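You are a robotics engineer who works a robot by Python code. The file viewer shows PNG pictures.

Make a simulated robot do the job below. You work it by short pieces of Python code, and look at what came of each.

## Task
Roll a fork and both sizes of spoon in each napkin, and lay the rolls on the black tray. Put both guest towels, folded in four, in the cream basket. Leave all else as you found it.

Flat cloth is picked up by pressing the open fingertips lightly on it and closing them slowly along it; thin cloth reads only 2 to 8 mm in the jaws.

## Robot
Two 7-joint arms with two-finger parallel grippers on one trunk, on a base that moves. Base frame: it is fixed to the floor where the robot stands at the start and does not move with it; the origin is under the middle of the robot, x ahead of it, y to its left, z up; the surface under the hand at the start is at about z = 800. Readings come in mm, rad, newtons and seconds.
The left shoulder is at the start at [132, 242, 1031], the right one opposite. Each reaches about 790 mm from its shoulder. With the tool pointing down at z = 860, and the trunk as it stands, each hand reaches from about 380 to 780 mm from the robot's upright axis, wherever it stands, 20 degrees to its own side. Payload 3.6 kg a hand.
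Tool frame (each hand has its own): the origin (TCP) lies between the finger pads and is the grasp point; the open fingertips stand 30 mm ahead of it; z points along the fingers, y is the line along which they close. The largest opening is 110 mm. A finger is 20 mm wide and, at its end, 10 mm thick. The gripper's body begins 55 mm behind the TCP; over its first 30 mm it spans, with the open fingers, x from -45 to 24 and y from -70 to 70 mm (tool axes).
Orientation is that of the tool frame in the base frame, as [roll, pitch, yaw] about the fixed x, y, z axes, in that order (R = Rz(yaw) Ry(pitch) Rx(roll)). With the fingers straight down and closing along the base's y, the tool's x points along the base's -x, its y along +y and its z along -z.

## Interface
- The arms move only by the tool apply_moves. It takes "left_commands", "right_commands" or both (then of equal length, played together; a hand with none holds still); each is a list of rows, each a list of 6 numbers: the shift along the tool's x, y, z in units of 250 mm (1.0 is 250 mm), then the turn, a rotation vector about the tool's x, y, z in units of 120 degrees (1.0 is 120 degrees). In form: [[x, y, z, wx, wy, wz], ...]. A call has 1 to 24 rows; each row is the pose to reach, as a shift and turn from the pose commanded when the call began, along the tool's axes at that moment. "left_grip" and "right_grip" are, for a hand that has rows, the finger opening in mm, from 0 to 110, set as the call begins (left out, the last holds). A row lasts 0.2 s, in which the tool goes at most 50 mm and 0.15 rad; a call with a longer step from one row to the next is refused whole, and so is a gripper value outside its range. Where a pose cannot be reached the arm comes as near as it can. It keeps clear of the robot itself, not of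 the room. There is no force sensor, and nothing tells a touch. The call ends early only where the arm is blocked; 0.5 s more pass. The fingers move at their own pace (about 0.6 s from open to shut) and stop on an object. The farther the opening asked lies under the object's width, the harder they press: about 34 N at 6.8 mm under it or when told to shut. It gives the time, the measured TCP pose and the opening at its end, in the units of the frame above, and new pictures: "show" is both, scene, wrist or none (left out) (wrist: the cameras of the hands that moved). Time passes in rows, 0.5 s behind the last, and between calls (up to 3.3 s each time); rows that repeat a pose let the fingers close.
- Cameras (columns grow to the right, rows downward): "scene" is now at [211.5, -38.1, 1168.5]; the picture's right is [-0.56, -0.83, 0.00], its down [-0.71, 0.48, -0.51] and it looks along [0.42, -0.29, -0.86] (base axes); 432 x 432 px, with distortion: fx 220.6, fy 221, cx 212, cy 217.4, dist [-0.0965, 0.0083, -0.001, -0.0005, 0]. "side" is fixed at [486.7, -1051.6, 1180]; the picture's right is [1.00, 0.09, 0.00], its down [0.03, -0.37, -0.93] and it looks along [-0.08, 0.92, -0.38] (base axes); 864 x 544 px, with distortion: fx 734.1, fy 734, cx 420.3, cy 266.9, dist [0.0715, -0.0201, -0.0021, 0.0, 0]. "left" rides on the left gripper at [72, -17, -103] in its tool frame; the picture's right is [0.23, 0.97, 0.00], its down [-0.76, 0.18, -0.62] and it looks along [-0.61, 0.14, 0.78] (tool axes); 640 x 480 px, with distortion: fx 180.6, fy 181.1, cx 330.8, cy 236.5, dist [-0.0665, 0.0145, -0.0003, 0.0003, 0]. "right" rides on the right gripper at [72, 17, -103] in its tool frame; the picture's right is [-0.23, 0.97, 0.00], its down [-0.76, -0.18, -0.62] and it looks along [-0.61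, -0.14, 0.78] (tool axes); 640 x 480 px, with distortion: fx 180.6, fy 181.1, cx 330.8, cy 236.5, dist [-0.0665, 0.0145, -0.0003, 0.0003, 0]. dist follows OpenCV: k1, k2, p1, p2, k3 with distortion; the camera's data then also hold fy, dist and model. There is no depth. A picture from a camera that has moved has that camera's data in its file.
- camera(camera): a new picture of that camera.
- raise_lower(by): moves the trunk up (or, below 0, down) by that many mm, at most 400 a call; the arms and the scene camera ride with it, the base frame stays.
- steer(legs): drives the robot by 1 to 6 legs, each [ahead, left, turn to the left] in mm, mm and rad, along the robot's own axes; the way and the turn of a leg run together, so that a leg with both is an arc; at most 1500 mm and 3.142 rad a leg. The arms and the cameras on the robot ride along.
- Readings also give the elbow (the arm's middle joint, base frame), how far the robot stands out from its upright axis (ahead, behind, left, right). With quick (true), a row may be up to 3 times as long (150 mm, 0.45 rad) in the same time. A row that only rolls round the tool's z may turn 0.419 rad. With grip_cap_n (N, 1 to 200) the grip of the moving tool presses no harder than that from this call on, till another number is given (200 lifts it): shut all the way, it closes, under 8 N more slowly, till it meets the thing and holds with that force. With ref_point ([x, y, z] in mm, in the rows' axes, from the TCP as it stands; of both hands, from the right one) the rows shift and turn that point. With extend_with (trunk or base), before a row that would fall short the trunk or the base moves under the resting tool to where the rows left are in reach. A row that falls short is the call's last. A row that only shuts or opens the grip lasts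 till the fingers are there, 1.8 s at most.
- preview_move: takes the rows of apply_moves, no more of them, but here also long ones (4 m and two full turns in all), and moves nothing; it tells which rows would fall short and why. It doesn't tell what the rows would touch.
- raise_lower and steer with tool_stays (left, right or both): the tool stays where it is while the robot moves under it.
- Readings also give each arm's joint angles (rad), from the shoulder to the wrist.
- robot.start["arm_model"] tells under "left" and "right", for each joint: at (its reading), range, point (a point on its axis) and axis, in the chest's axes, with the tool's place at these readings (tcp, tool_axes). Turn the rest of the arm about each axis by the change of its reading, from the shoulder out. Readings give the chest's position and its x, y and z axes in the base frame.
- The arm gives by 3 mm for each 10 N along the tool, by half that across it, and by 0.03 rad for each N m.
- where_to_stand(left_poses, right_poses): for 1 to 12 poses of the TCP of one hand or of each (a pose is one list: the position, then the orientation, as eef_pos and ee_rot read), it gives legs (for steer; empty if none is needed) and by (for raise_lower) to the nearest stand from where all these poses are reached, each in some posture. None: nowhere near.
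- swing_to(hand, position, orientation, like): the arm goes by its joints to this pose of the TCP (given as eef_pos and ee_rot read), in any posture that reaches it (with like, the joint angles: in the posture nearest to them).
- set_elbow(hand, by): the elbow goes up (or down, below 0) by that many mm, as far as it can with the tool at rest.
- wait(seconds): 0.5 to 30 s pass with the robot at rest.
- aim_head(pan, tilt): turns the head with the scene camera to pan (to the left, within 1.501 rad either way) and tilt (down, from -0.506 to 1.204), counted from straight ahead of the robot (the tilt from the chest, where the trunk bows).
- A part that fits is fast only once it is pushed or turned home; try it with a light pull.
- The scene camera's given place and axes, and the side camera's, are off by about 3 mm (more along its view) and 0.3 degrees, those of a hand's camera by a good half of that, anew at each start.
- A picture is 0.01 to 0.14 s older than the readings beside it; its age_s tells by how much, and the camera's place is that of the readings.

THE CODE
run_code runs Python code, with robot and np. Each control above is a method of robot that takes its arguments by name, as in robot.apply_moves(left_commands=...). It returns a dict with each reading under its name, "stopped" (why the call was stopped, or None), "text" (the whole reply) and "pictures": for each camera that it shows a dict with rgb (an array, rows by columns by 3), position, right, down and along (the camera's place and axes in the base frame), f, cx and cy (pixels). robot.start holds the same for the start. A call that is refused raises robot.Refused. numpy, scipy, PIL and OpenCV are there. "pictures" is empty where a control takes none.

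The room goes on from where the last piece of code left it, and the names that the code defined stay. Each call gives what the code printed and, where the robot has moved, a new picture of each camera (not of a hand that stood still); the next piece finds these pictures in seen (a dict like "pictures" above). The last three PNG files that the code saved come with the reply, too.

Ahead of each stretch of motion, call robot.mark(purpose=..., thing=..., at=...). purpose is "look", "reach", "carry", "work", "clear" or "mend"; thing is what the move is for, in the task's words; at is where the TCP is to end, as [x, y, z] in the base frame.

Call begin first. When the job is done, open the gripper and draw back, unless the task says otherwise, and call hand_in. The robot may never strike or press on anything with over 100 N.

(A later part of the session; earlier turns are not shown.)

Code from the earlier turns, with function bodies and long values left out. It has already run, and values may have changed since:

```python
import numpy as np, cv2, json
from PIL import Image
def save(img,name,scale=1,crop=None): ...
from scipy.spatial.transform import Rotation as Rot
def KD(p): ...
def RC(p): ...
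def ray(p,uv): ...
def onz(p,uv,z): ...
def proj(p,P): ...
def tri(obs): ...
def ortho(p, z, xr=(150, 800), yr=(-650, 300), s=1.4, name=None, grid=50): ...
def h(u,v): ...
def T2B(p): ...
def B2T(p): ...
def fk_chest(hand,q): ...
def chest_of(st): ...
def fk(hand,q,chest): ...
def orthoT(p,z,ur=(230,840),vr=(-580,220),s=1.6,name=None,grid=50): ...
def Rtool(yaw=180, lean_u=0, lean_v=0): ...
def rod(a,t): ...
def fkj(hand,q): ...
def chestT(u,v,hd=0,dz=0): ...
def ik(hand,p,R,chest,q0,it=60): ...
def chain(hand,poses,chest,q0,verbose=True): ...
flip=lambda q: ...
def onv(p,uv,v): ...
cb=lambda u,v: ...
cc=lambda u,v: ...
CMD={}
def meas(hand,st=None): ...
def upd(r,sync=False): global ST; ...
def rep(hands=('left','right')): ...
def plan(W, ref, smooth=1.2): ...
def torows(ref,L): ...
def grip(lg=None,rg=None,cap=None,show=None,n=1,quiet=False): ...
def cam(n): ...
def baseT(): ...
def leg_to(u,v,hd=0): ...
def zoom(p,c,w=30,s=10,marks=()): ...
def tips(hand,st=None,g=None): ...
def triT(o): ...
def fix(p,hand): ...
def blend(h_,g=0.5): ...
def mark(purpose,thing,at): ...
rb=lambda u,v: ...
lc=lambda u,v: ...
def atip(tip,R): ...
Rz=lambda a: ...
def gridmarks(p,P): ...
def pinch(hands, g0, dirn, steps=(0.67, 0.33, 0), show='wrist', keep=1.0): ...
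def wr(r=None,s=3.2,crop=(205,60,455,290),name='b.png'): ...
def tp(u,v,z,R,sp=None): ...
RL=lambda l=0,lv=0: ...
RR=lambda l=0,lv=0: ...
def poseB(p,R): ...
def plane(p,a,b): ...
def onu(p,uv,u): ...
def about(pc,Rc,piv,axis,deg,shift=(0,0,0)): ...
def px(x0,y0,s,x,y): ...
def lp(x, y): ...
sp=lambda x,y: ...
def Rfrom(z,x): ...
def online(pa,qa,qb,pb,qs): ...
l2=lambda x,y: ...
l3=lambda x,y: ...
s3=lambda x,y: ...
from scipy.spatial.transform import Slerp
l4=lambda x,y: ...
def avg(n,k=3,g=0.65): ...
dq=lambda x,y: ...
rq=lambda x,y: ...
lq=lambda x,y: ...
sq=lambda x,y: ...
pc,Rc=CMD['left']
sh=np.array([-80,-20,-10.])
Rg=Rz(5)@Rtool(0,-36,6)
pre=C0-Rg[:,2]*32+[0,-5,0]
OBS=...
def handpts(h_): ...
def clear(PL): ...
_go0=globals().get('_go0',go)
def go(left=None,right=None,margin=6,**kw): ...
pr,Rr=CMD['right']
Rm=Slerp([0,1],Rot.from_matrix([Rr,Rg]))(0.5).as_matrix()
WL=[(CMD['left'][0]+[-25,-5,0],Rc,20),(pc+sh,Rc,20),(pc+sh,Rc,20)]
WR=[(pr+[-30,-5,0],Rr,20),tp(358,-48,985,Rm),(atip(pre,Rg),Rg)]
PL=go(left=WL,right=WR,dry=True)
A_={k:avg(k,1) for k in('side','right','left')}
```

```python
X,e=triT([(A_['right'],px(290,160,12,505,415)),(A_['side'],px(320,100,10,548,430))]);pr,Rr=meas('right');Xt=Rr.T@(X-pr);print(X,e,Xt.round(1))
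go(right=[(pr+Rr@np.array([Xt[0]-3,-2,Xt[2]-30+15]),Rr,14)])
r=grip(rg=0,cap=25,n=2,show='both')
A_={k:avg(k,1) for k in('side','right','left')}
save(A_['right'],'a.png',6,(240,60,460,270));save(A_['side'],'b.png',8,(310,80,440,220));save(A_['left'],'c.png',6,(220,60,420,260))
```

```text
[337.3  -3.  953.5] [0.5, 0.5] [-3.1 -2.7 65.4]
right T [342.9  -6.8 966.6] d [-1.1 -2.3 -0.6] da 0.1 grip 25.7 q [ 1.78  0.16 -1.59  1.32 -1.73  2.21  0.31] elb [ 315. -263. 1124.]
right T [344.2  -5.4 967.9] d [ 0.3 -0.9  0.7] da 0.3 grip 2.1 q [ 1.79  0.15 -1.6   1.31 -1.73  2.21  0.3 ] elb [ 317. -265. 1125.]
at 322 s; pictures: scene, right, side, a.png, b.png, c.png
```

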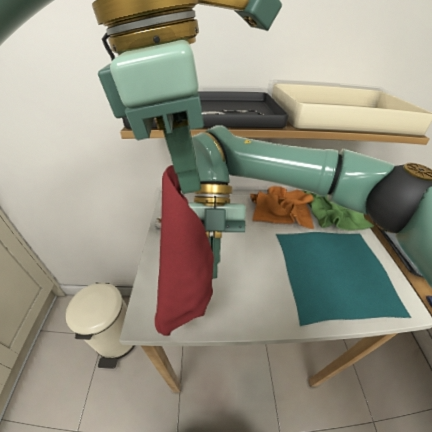

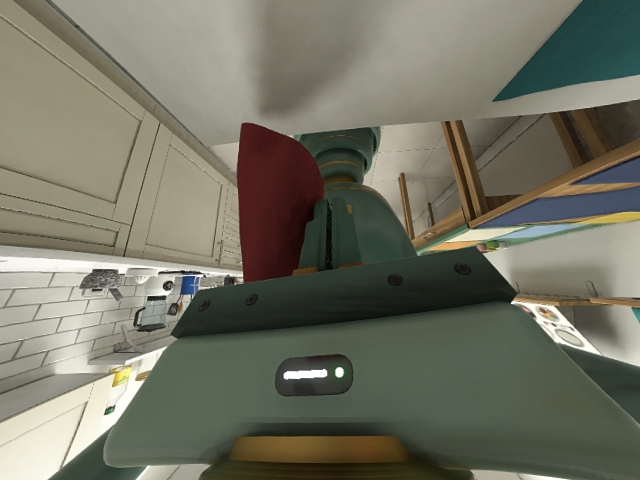

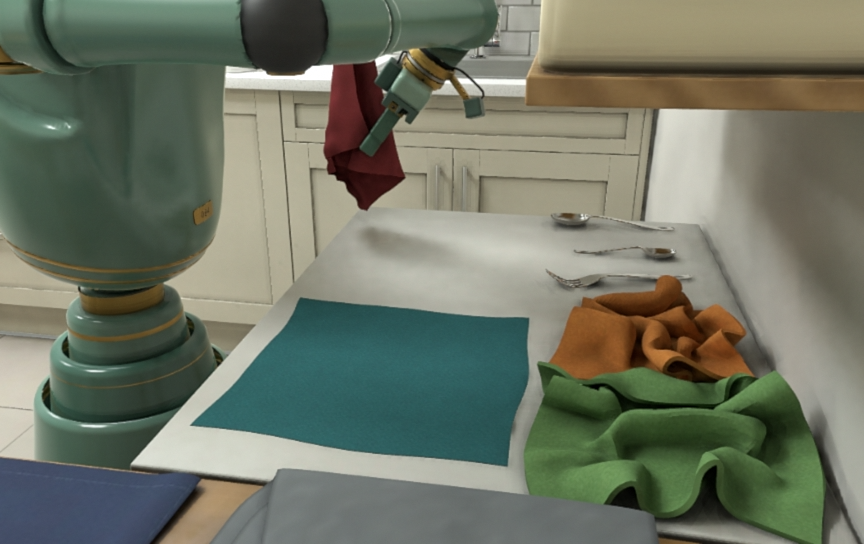

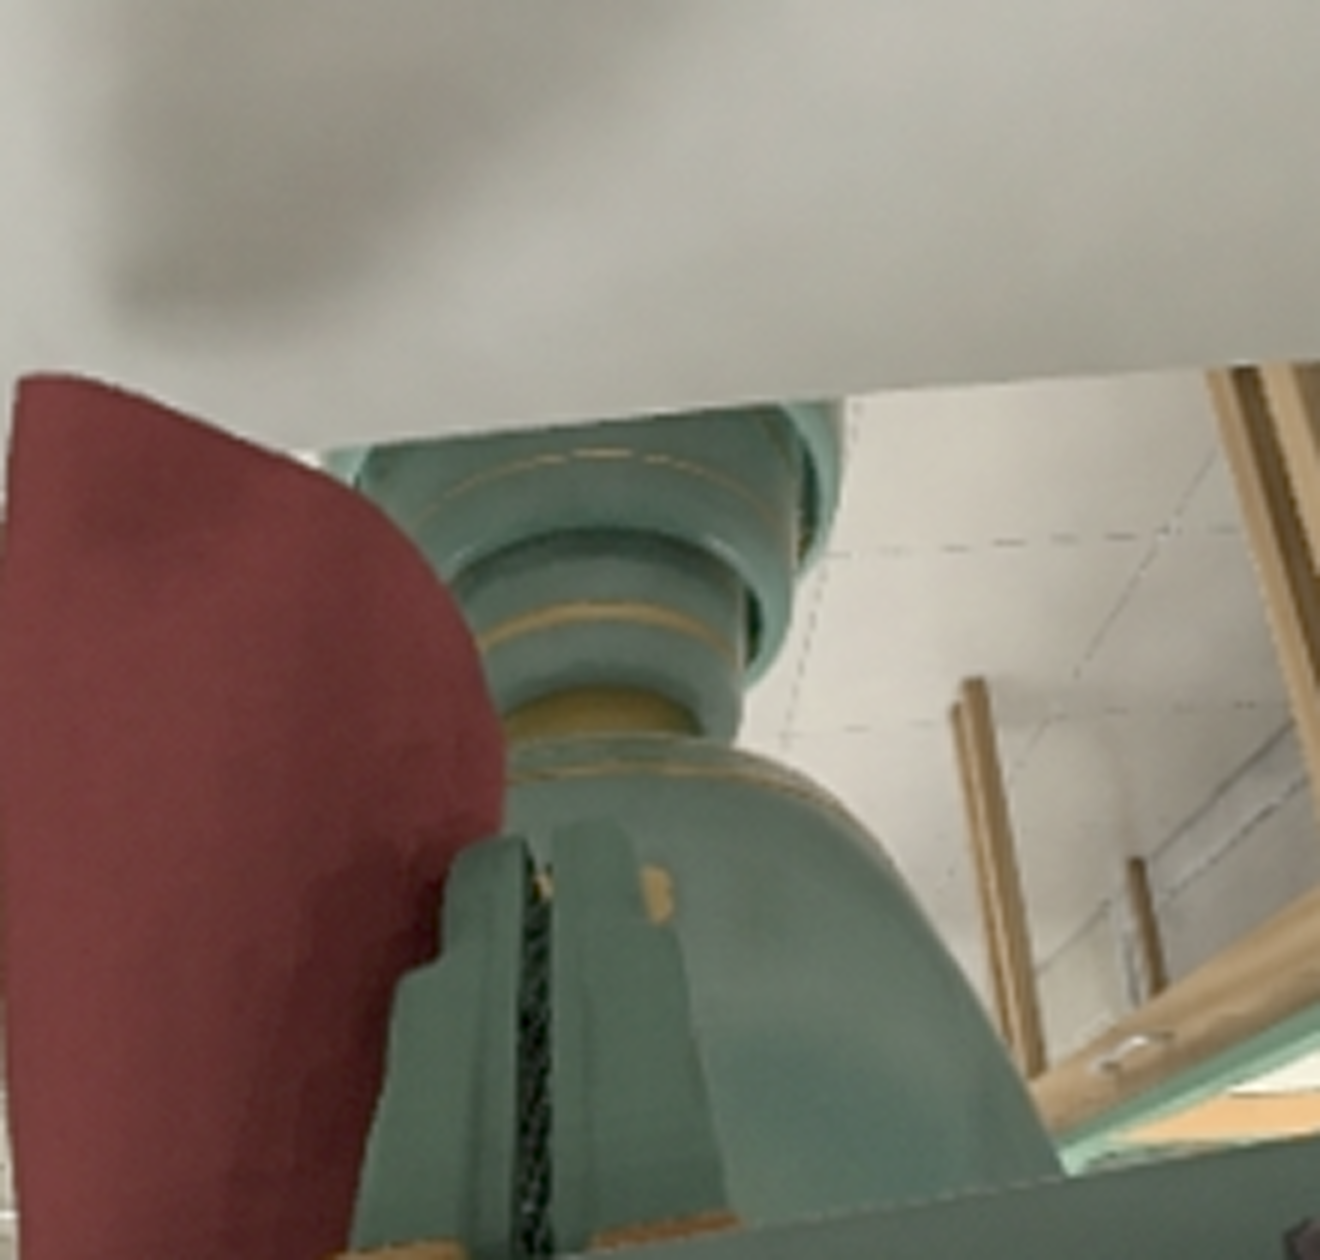

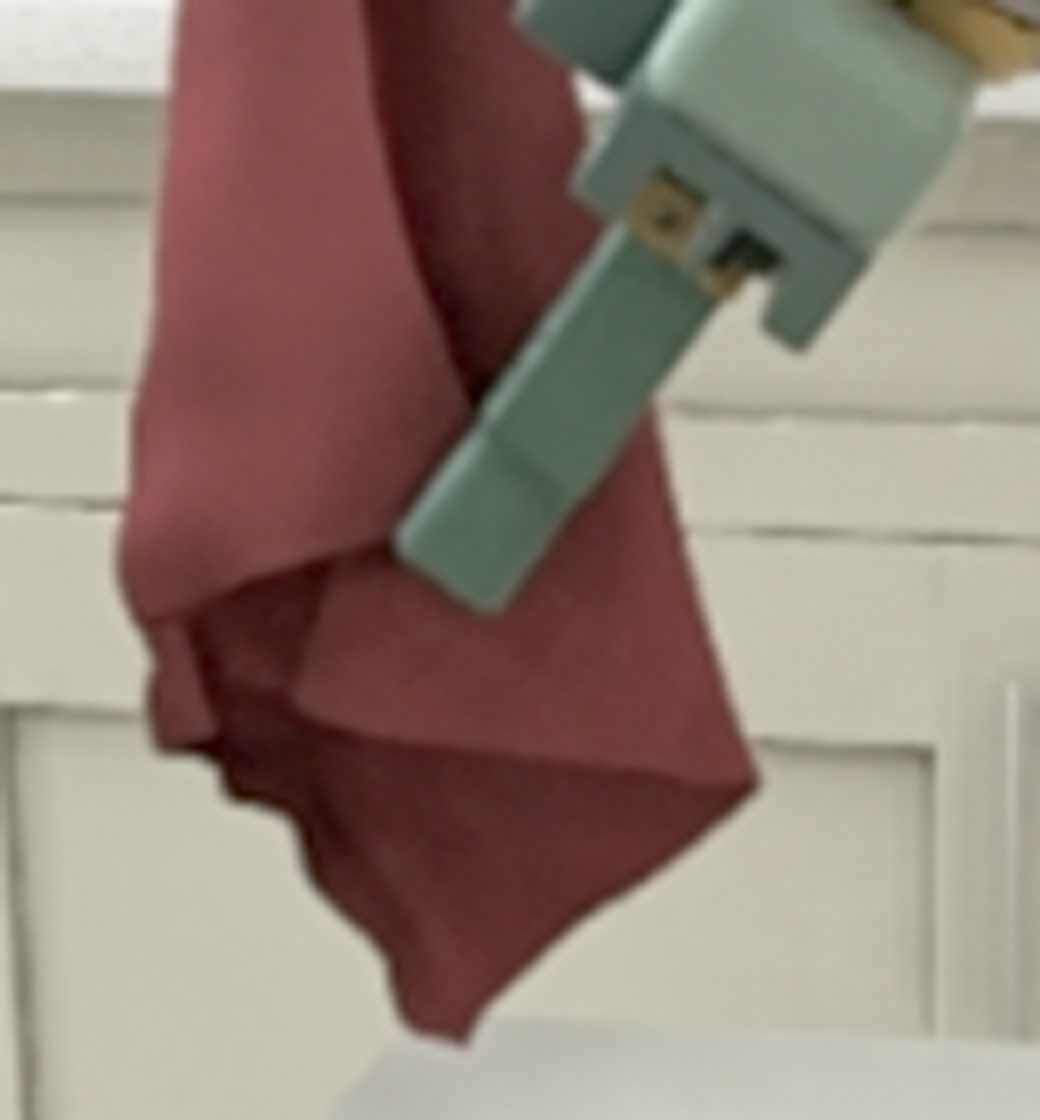

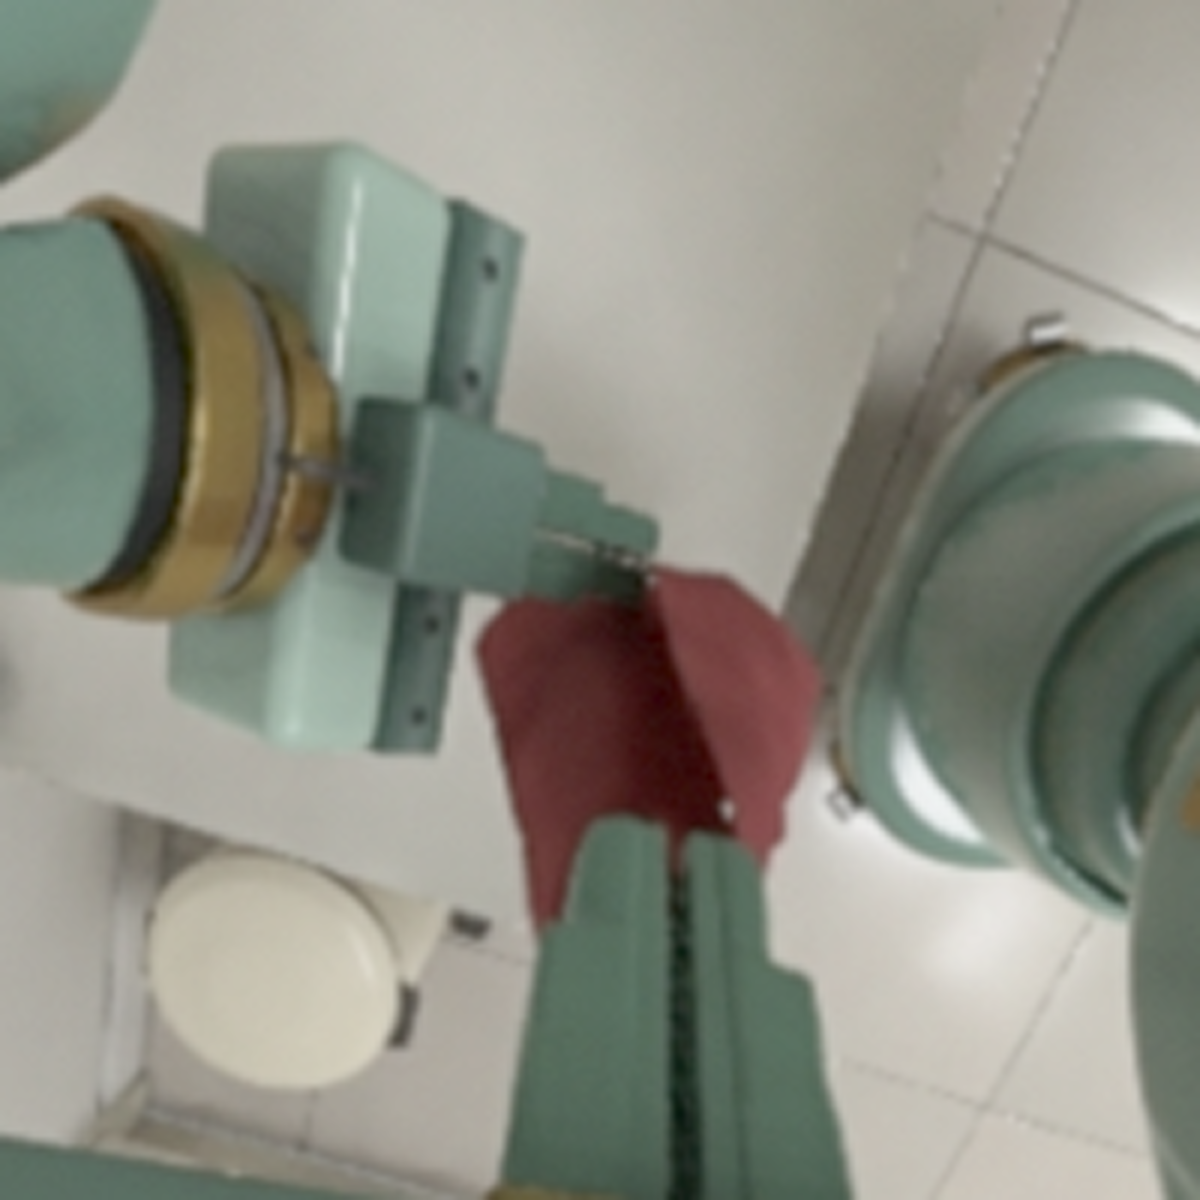

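```python
WL=[tp(315,50,1150,Rtool(-30,6,-12)),tp(335,90,1135,Rtool(30,10,-20)),tp(360,112,1112,RL(12,-25))]
WR=[tp(325,-55,975,Rtool(-25,-22,14)),tp(340,-95,1035,Rtool(-58,-5,22)),tp(360,-112,1112,RR(12,25))]
for a,b in zip(WL,WR):print(np.linalg.norm(a[0]+30*a[1][:,2]-b[0]-30*b[1][:,2]))
go(left=WL,right=WR,dry=True)
mark('mend','red napkin',WL[-1][0])
r=go(left=WL,right=WR,hold=2)
A_={k:avg(k,1,0.8) for k in('scene','side','right','left')}
save(A_['scene'],'a.png',3,(40,40,400,380));save(A_['side'],'b.png',3,(250,0,600,300));Image.fromarray(np.hstack([A_['left']['rgb'],A_['right']['rgb']])).save('c.png')
```

```text
204.32816741702553
210.35683967962632
224.0
clearance {'left': (171.5, 'body', 'tray left', 23), 'right': (60.2, 'wrist', 'shelf', 0)}
24 rows; every row is in reach
left T [ 353.7  122.2 1136.9] d [-0.  -2.2 -1.7] da 0.4 grip 1.6 q [ 2.52  0.85 -1.81  2.06  2.49 -1.37  0.04] elb [ 178.  454. 1270.]
right T [ 352.6 -124.6 1136.2] d [-1.1 -0.2 -2.4] da 0.1 grip 1.7 q [ 1.84  0.75 -0.99  2.04 -2.    2.    2.31] elb [ 242. -442. 1152.]
at 329 s; pictures: scene, right, left, side, a.png, b.png, c.png
```

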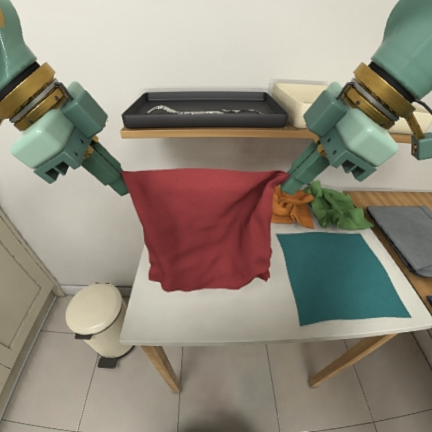

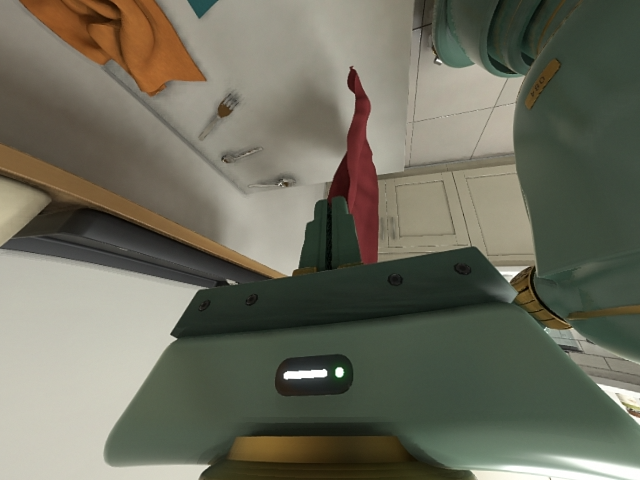

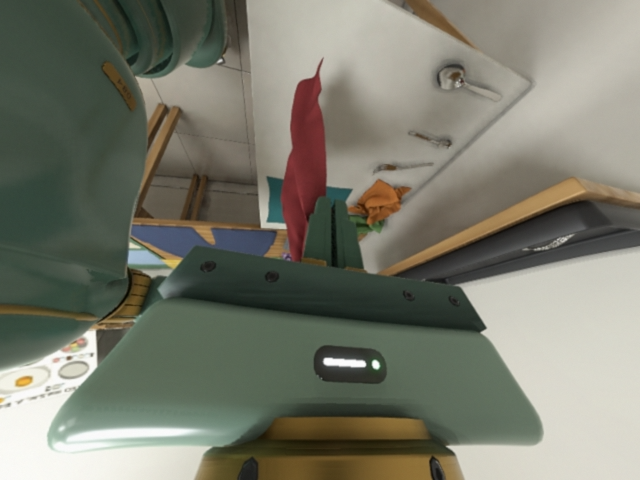

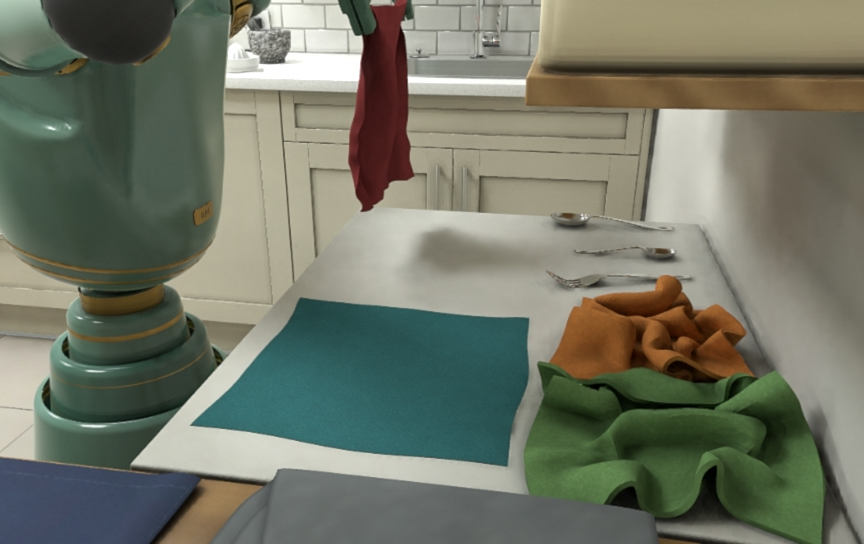

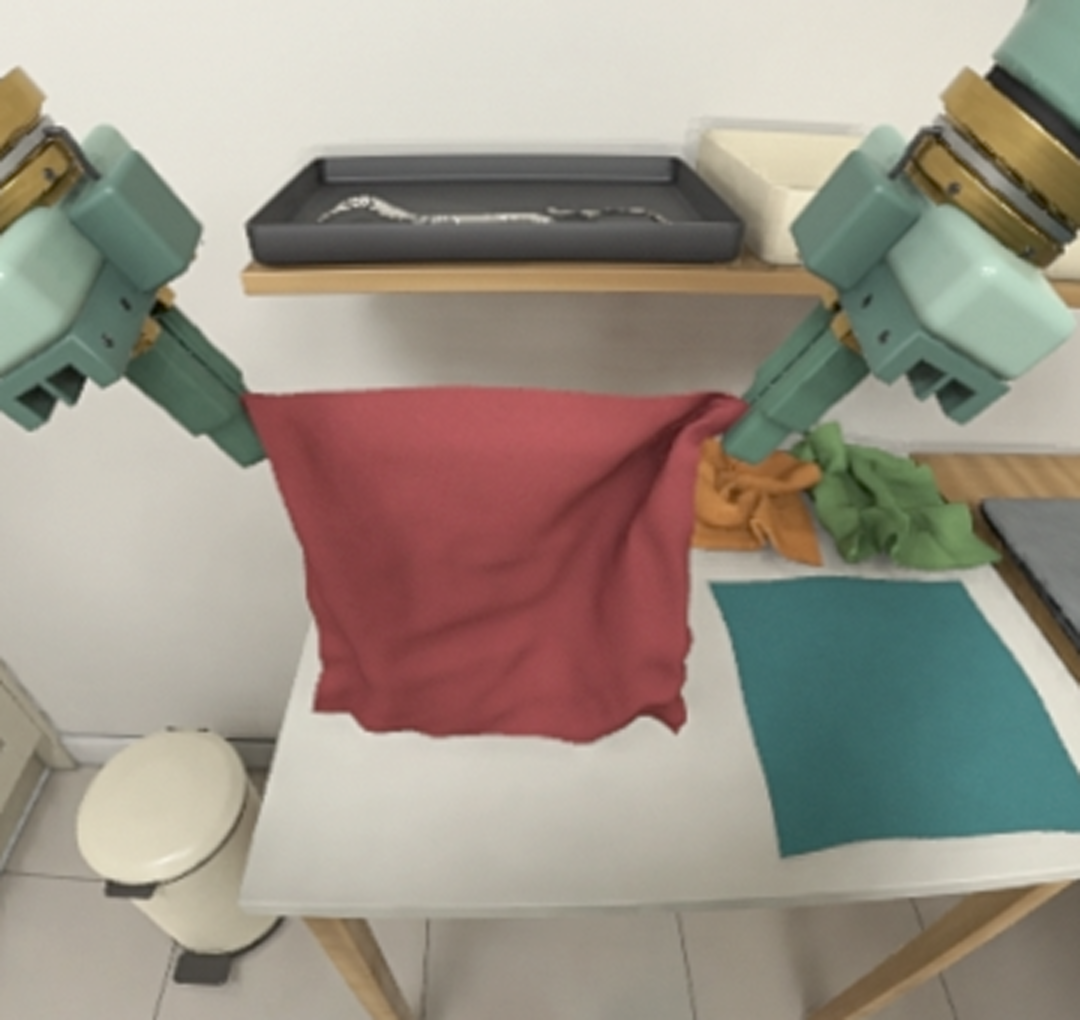

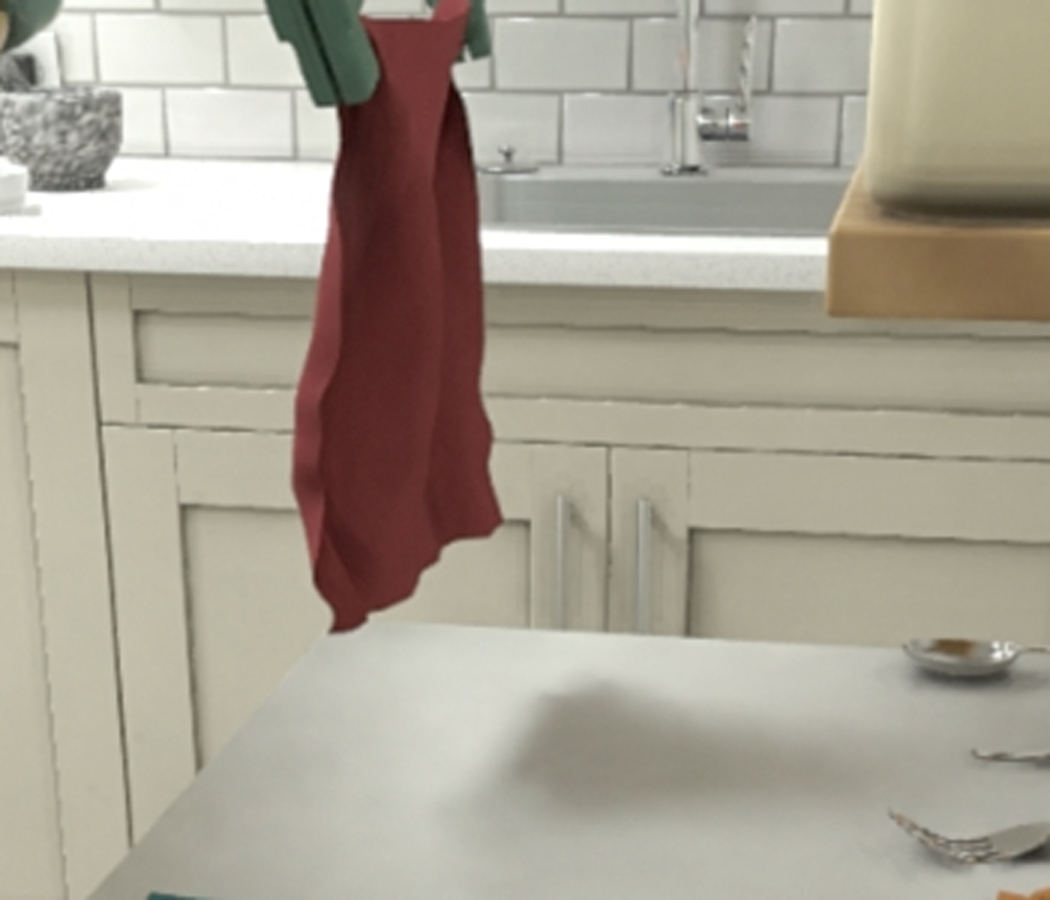

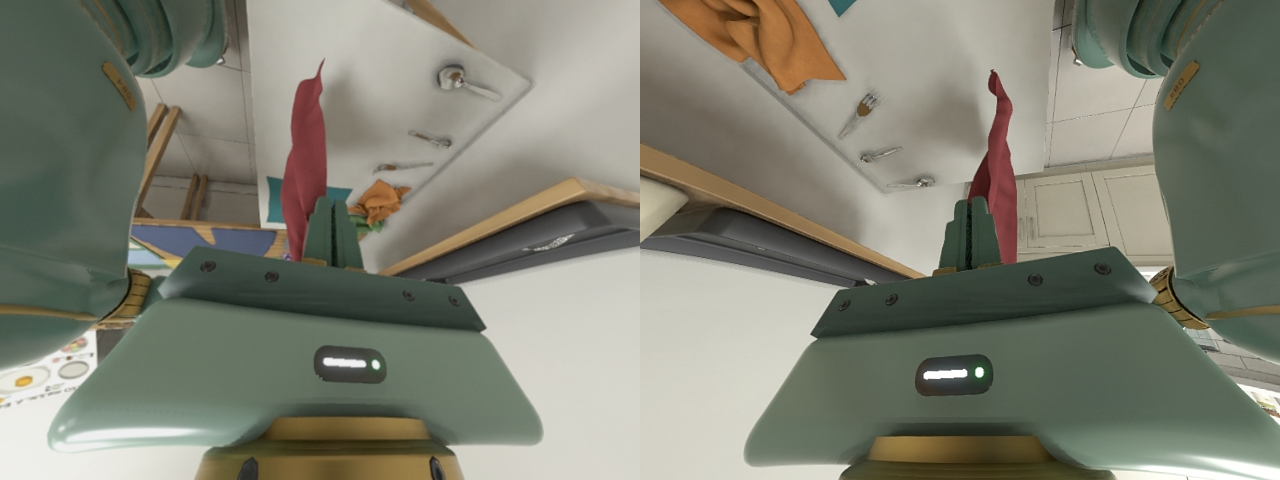

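```python
sq=lambda x,y:px(40,40,3,x,y);dq=lambda x,y:px(250,0,3,x,y)
print('BL',triT([(A_['scene'],sq(314,712)),(A_['side'],dq(503,527))]),'BR',triT([(A_['scene'],sq(678,735)),(A_['side'],dq(330,632))]))
print('BL',triT([(A_['scene'],sq(314,712)),(A_['left'],(323,58))]),'BR',triT([(A_['scene'],sq(678,735)),(A_['right'],(351,66))]))
print(B2T(onu(A_['scene'],sq(245,394),358)) if False else '')
save(A_['scene'],'a.png',7,(110,150,300,305))
```

```text
BL (array([371.9, 144.6, 870.4]), [2.4, 2.4]) BR (array([ 343.4, -113.3,  888.3]), [0.7, 0.7])
BL (array([363.3, 135.8, 893.8]), [4.1, 4.1]) BR (array([ 352.9, -116.9,  873.6]), [1.4, 1.4])

at 329 s; pictures: a.png
```

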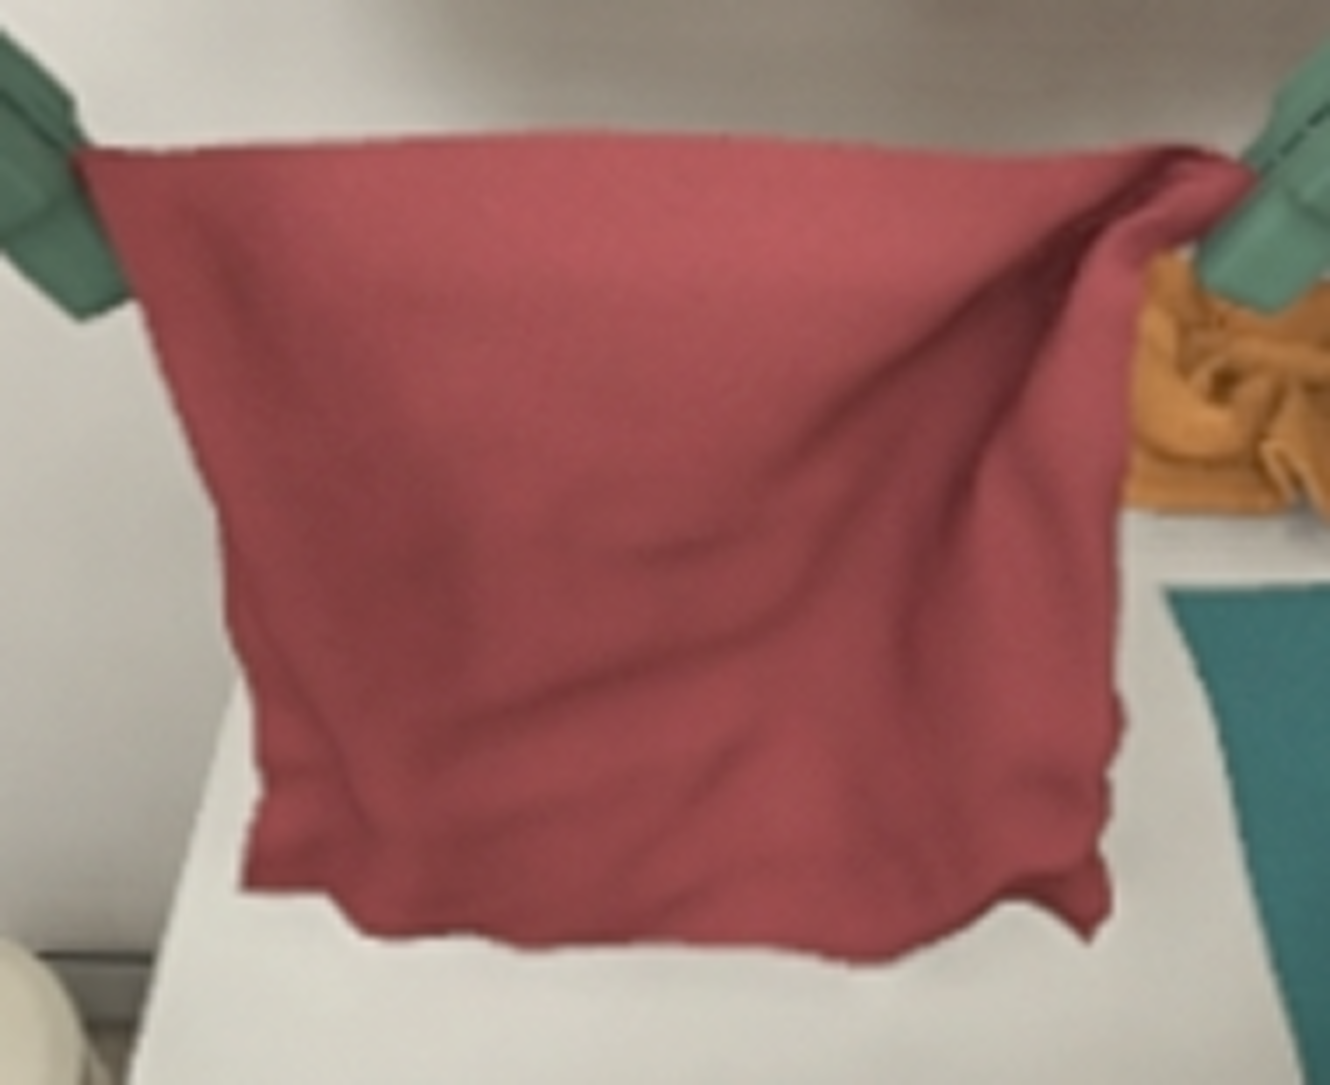

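```python
path=[(300,1098,12,25,118),(266,1070,12,25,121),(280,1015,14,24,122),(350,925,22,22,122),(450,858,30,20,122),(530,820,35,18,122),(556,810,36,18,122)]
WL=[tp(u,w,z,RL(l,-lv),34) for u,z,l,lv,w in path];WR=[tp(u,-w,z,RR(l,lv),34) for u,z,l,lv,w in path]
go(left=WL,right=WR,dry=True)
mark('mend','red napkin',WL[-1][0])
r=go(left=WL,right=WR)
A_={k:avg(k,1,0.8) for k in('scene','side','right','left')}
save(A_['scene'],'a.png',5,(100,170,340,370));save(A_['side'],'b.png',3,(250,100,650,350));wr({'pictures':A_},2.4,(150,40,500,290),'c.png')
```

```text
clearance {'left': (29.5, 'body', 'table', 16), 'right': (29.5, 'body', 'table', 16)}
17 rows; left hand would fall short: row 6 (row 6: joint 4 at its end (1 is at the shoulder); short by 11.0 mm and 0.017 rad; another posture of the arm reaches the last pose; with extend_with the robot looks for a place from which the rows are in reach)
left hand would fall short: row 6 (row 6: joint 4 at its end (1 is at the shoulder); short by 11.0 mm and 0.017 rad; another posture of the arm reaches the last pose; with extend_with the robot looks for a place from which the rows are in reach)
Traceback (most recent call last):
  File "code132", line 5, in <module>
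    r=go(left=WL,right=WR)
  File "code126", line 28, in go
    return _go0(left=left,right=right,**kw)
  File "code14", line 14, in go
    if not pv.startswith('every row'): print(pv);raise RuntimeError('not in reach, nothing moved')
                                                 ^^^^^^^^^^^^^^^^^^^^^^^^^^^^^^^^^^^^^^^^^^^^^^^^^
RuntimeError: not in reach, nothing moved
at 332 s; pictures: scene, side
```

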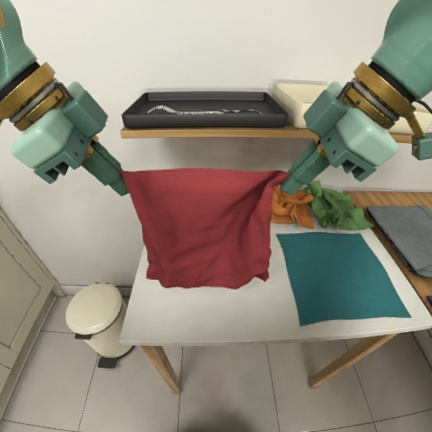

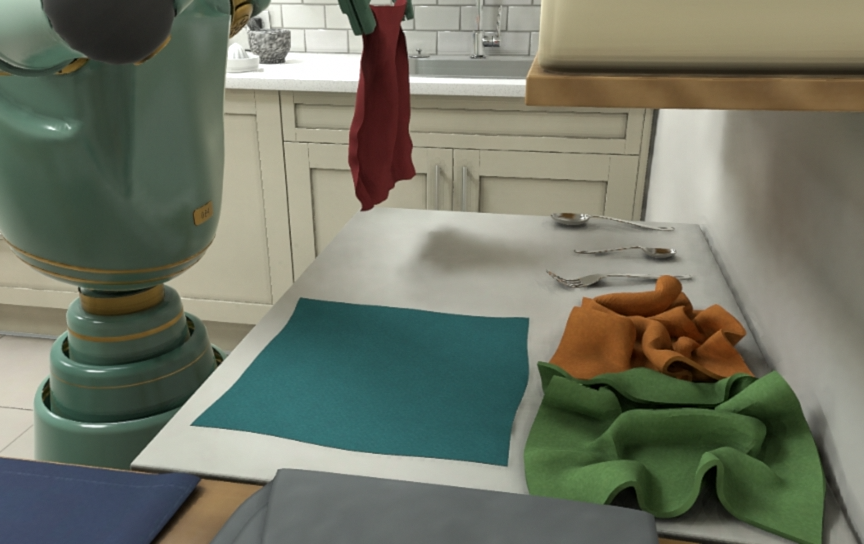

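```python
path=[(305,1098,2,22,118),(268,1070,-6,20,121),(282,1015,-2,20,122),(350,925,14,20,122),(450,858,27,20,122),(530,820,34,18,122),(556,810,36,18,122)]
WL=[tp(u,w,z,RL(l,-lv),34) for u,z,l,lv,w in path];WR=[tp(u,-w,z,RR(l,lv),34) for u,z,l,lv,w in path]
r=go(left=WL,right=WR)
A_={k:avg(k,1,0.8) for k in('scene','side','right','left')}
save(A_['scene'],'a.png',5,(100,170,340,370));save(A_['side'],'b.png',3,(250,100,650,350));wr({'pictures':A_},2.4,(150,40,500,290),'c.png')
```

```text
left T [537.3 127.3 834. ] d [-1.1 -2.2  0.9] da 0.1 grip 1.6 q [ 1.76  0.59 -2.01  1.66  1.02 -0.79  0.28] elb [ 279.  395. 1107.]
right T [ 538.1 -130.6  834.9] d [-0.2 -1.1  1.8] da 0.2 grip 1.7 q [ 1.23  0.6  -1.25  1.64 -2.75  1.19  2.41] elb [ 239. -399.  990.]
at 336 s; pictures: scene, right, left, side, a.png, b.png, c.png
```

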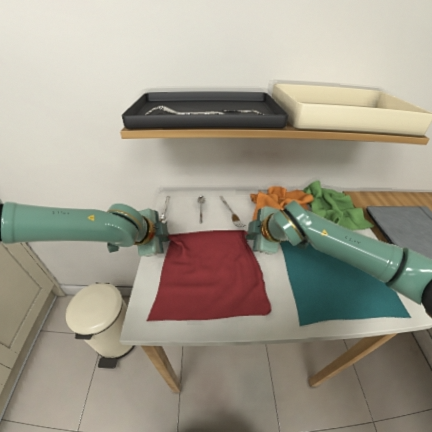

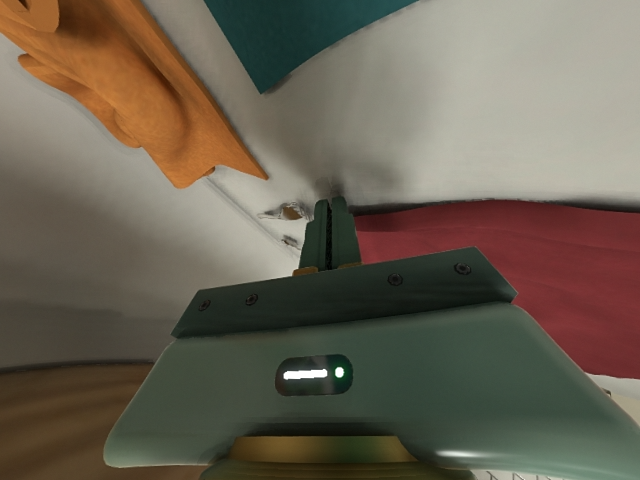

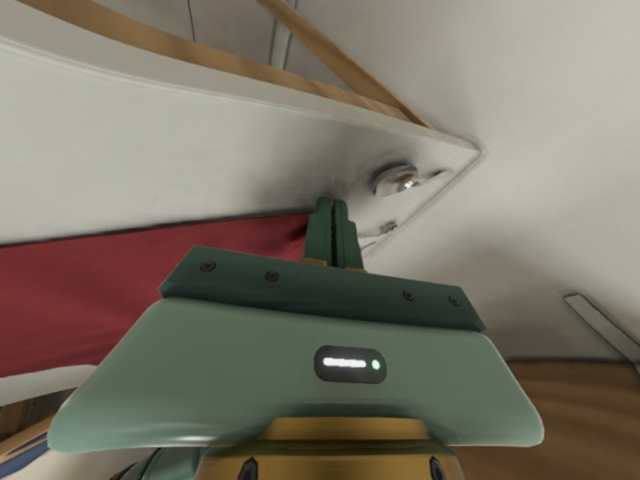

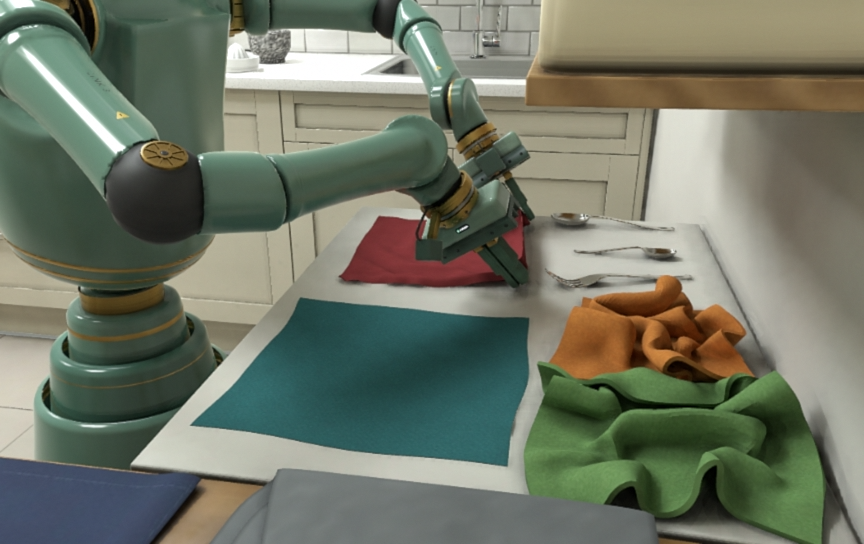

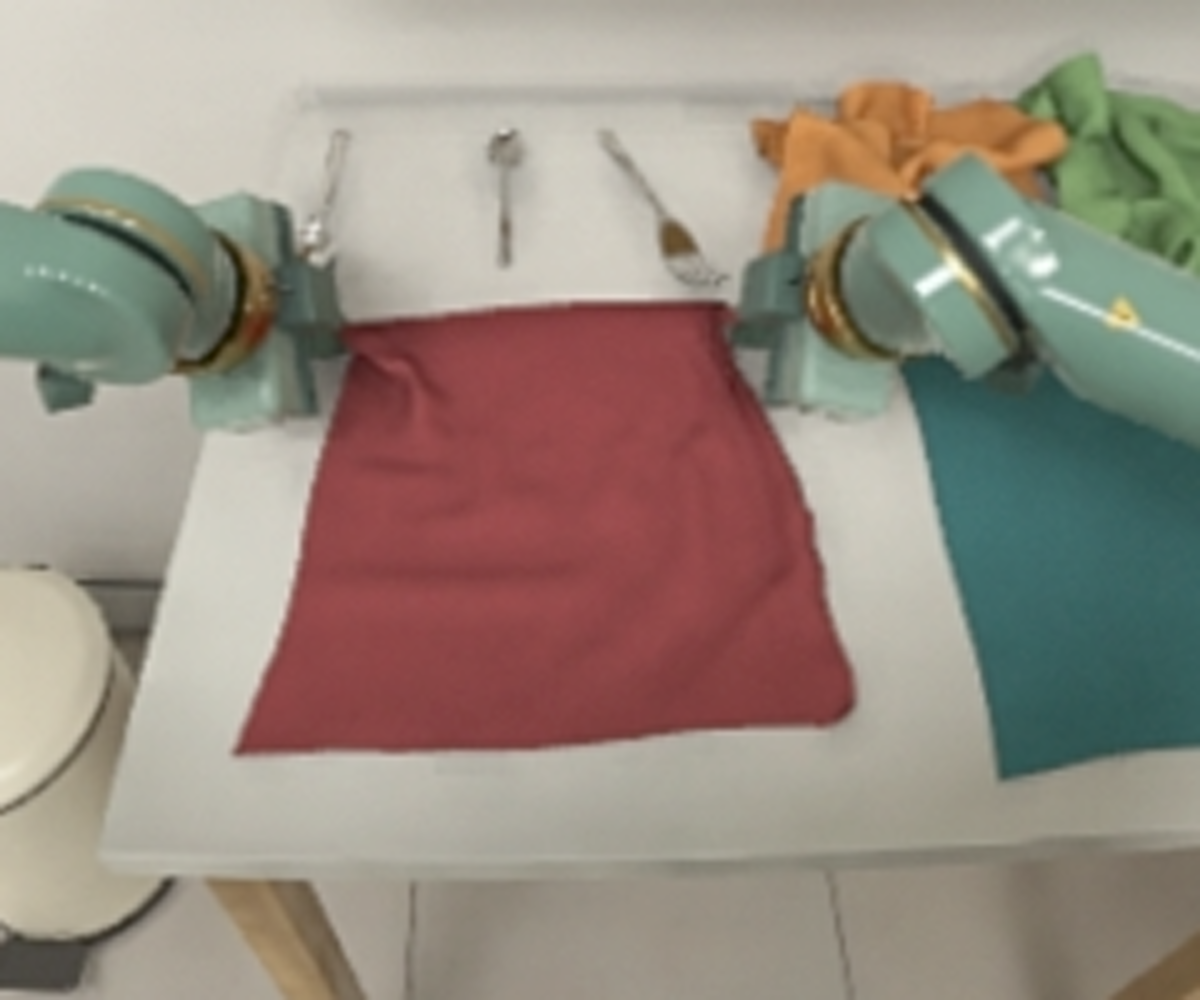

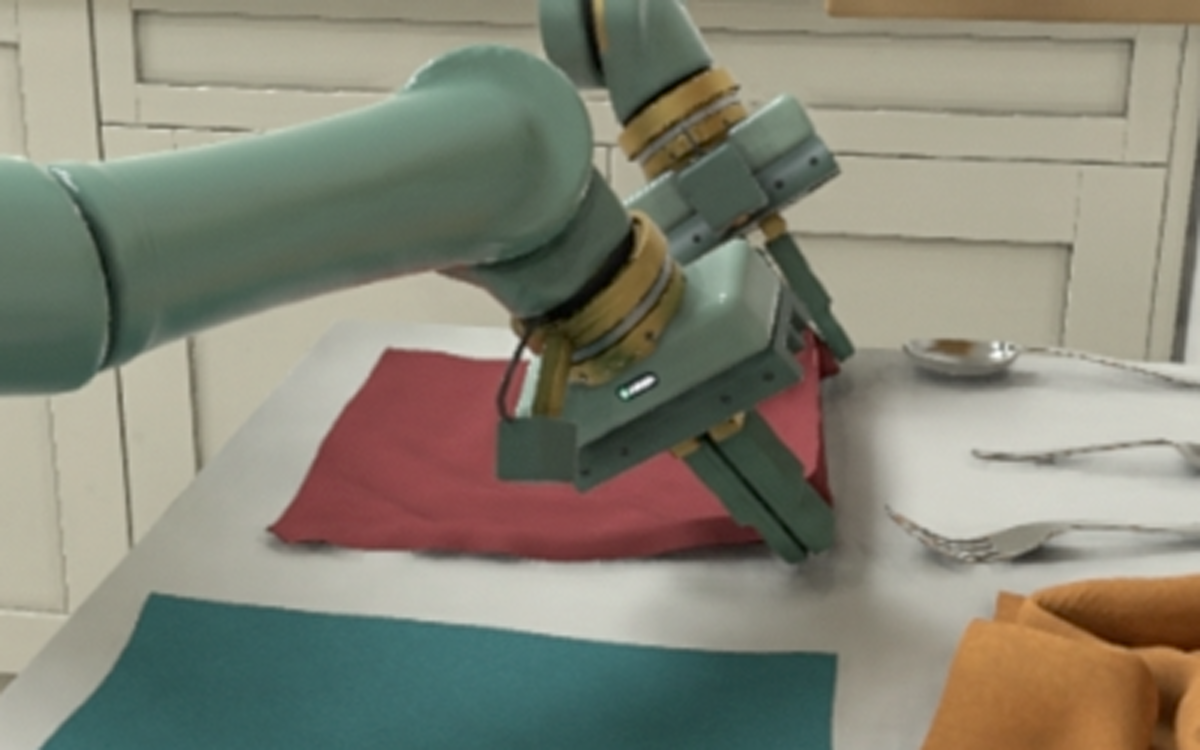

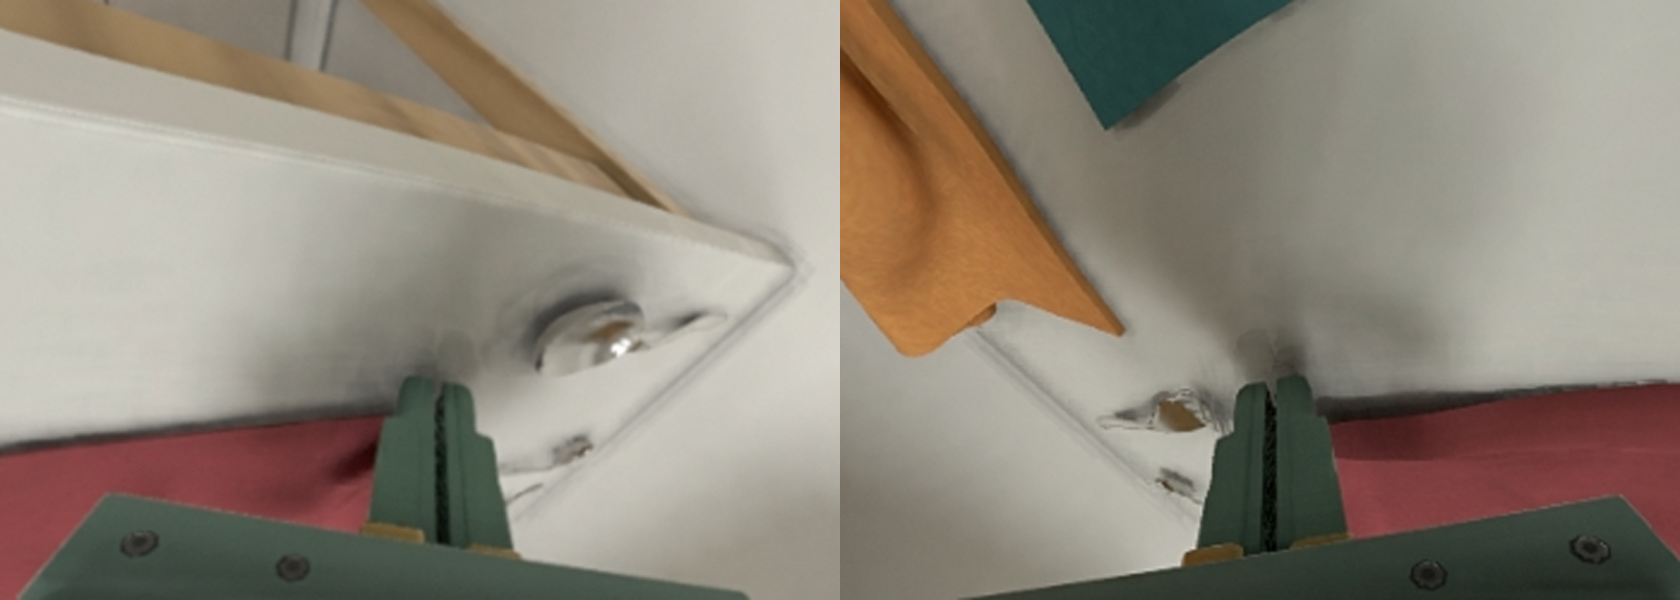

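```python
mark('clear','red napkin',(540,150,870))
WL=[tp(557,123,816,RL(36,-18),4),tp(557,140,820,RL(36,-16),12),tp(562,152,862,RL(34,-8))]
WR=[tp(557,-123,816,RR(36,18),4),tp(557,-140,820,RR(36,16),12),tp(562,-148,862,RR(30,8))]
r=go(left=WL,right=WR,lg=16,rg=16)
A_={k:avg(k,1,0.8) for k in('scene','side','right','left')}
save(A_['scene'],'a.png',5,(100,170,340,370));save(A_['side'],'b.png',3,(320,130,720,330));wr({'pictures':A_},2.4,(150,40,500,290),'c.png')
```

```text
left T [545.4 158.1 886.8] d [0.1 2.6 0.2] da 0.3 grip 15.7 q [ 1.96  0.59 -2.09  1.68  1.31 -0.94  0.12] elb [ 280.  395. 1156.]
right T [ 548.3 -150.4  886.8] d [ 1.3  1.2 -0.9] da 0.3 grip 15.8 q [ 1.46  0.59 -1.34  1.58 -2.62  1.45  2.21] elb [ 264. -392. 1043.]
at 337 s; pictures: scene, right, left, side, a.png, b.png, c.png
```

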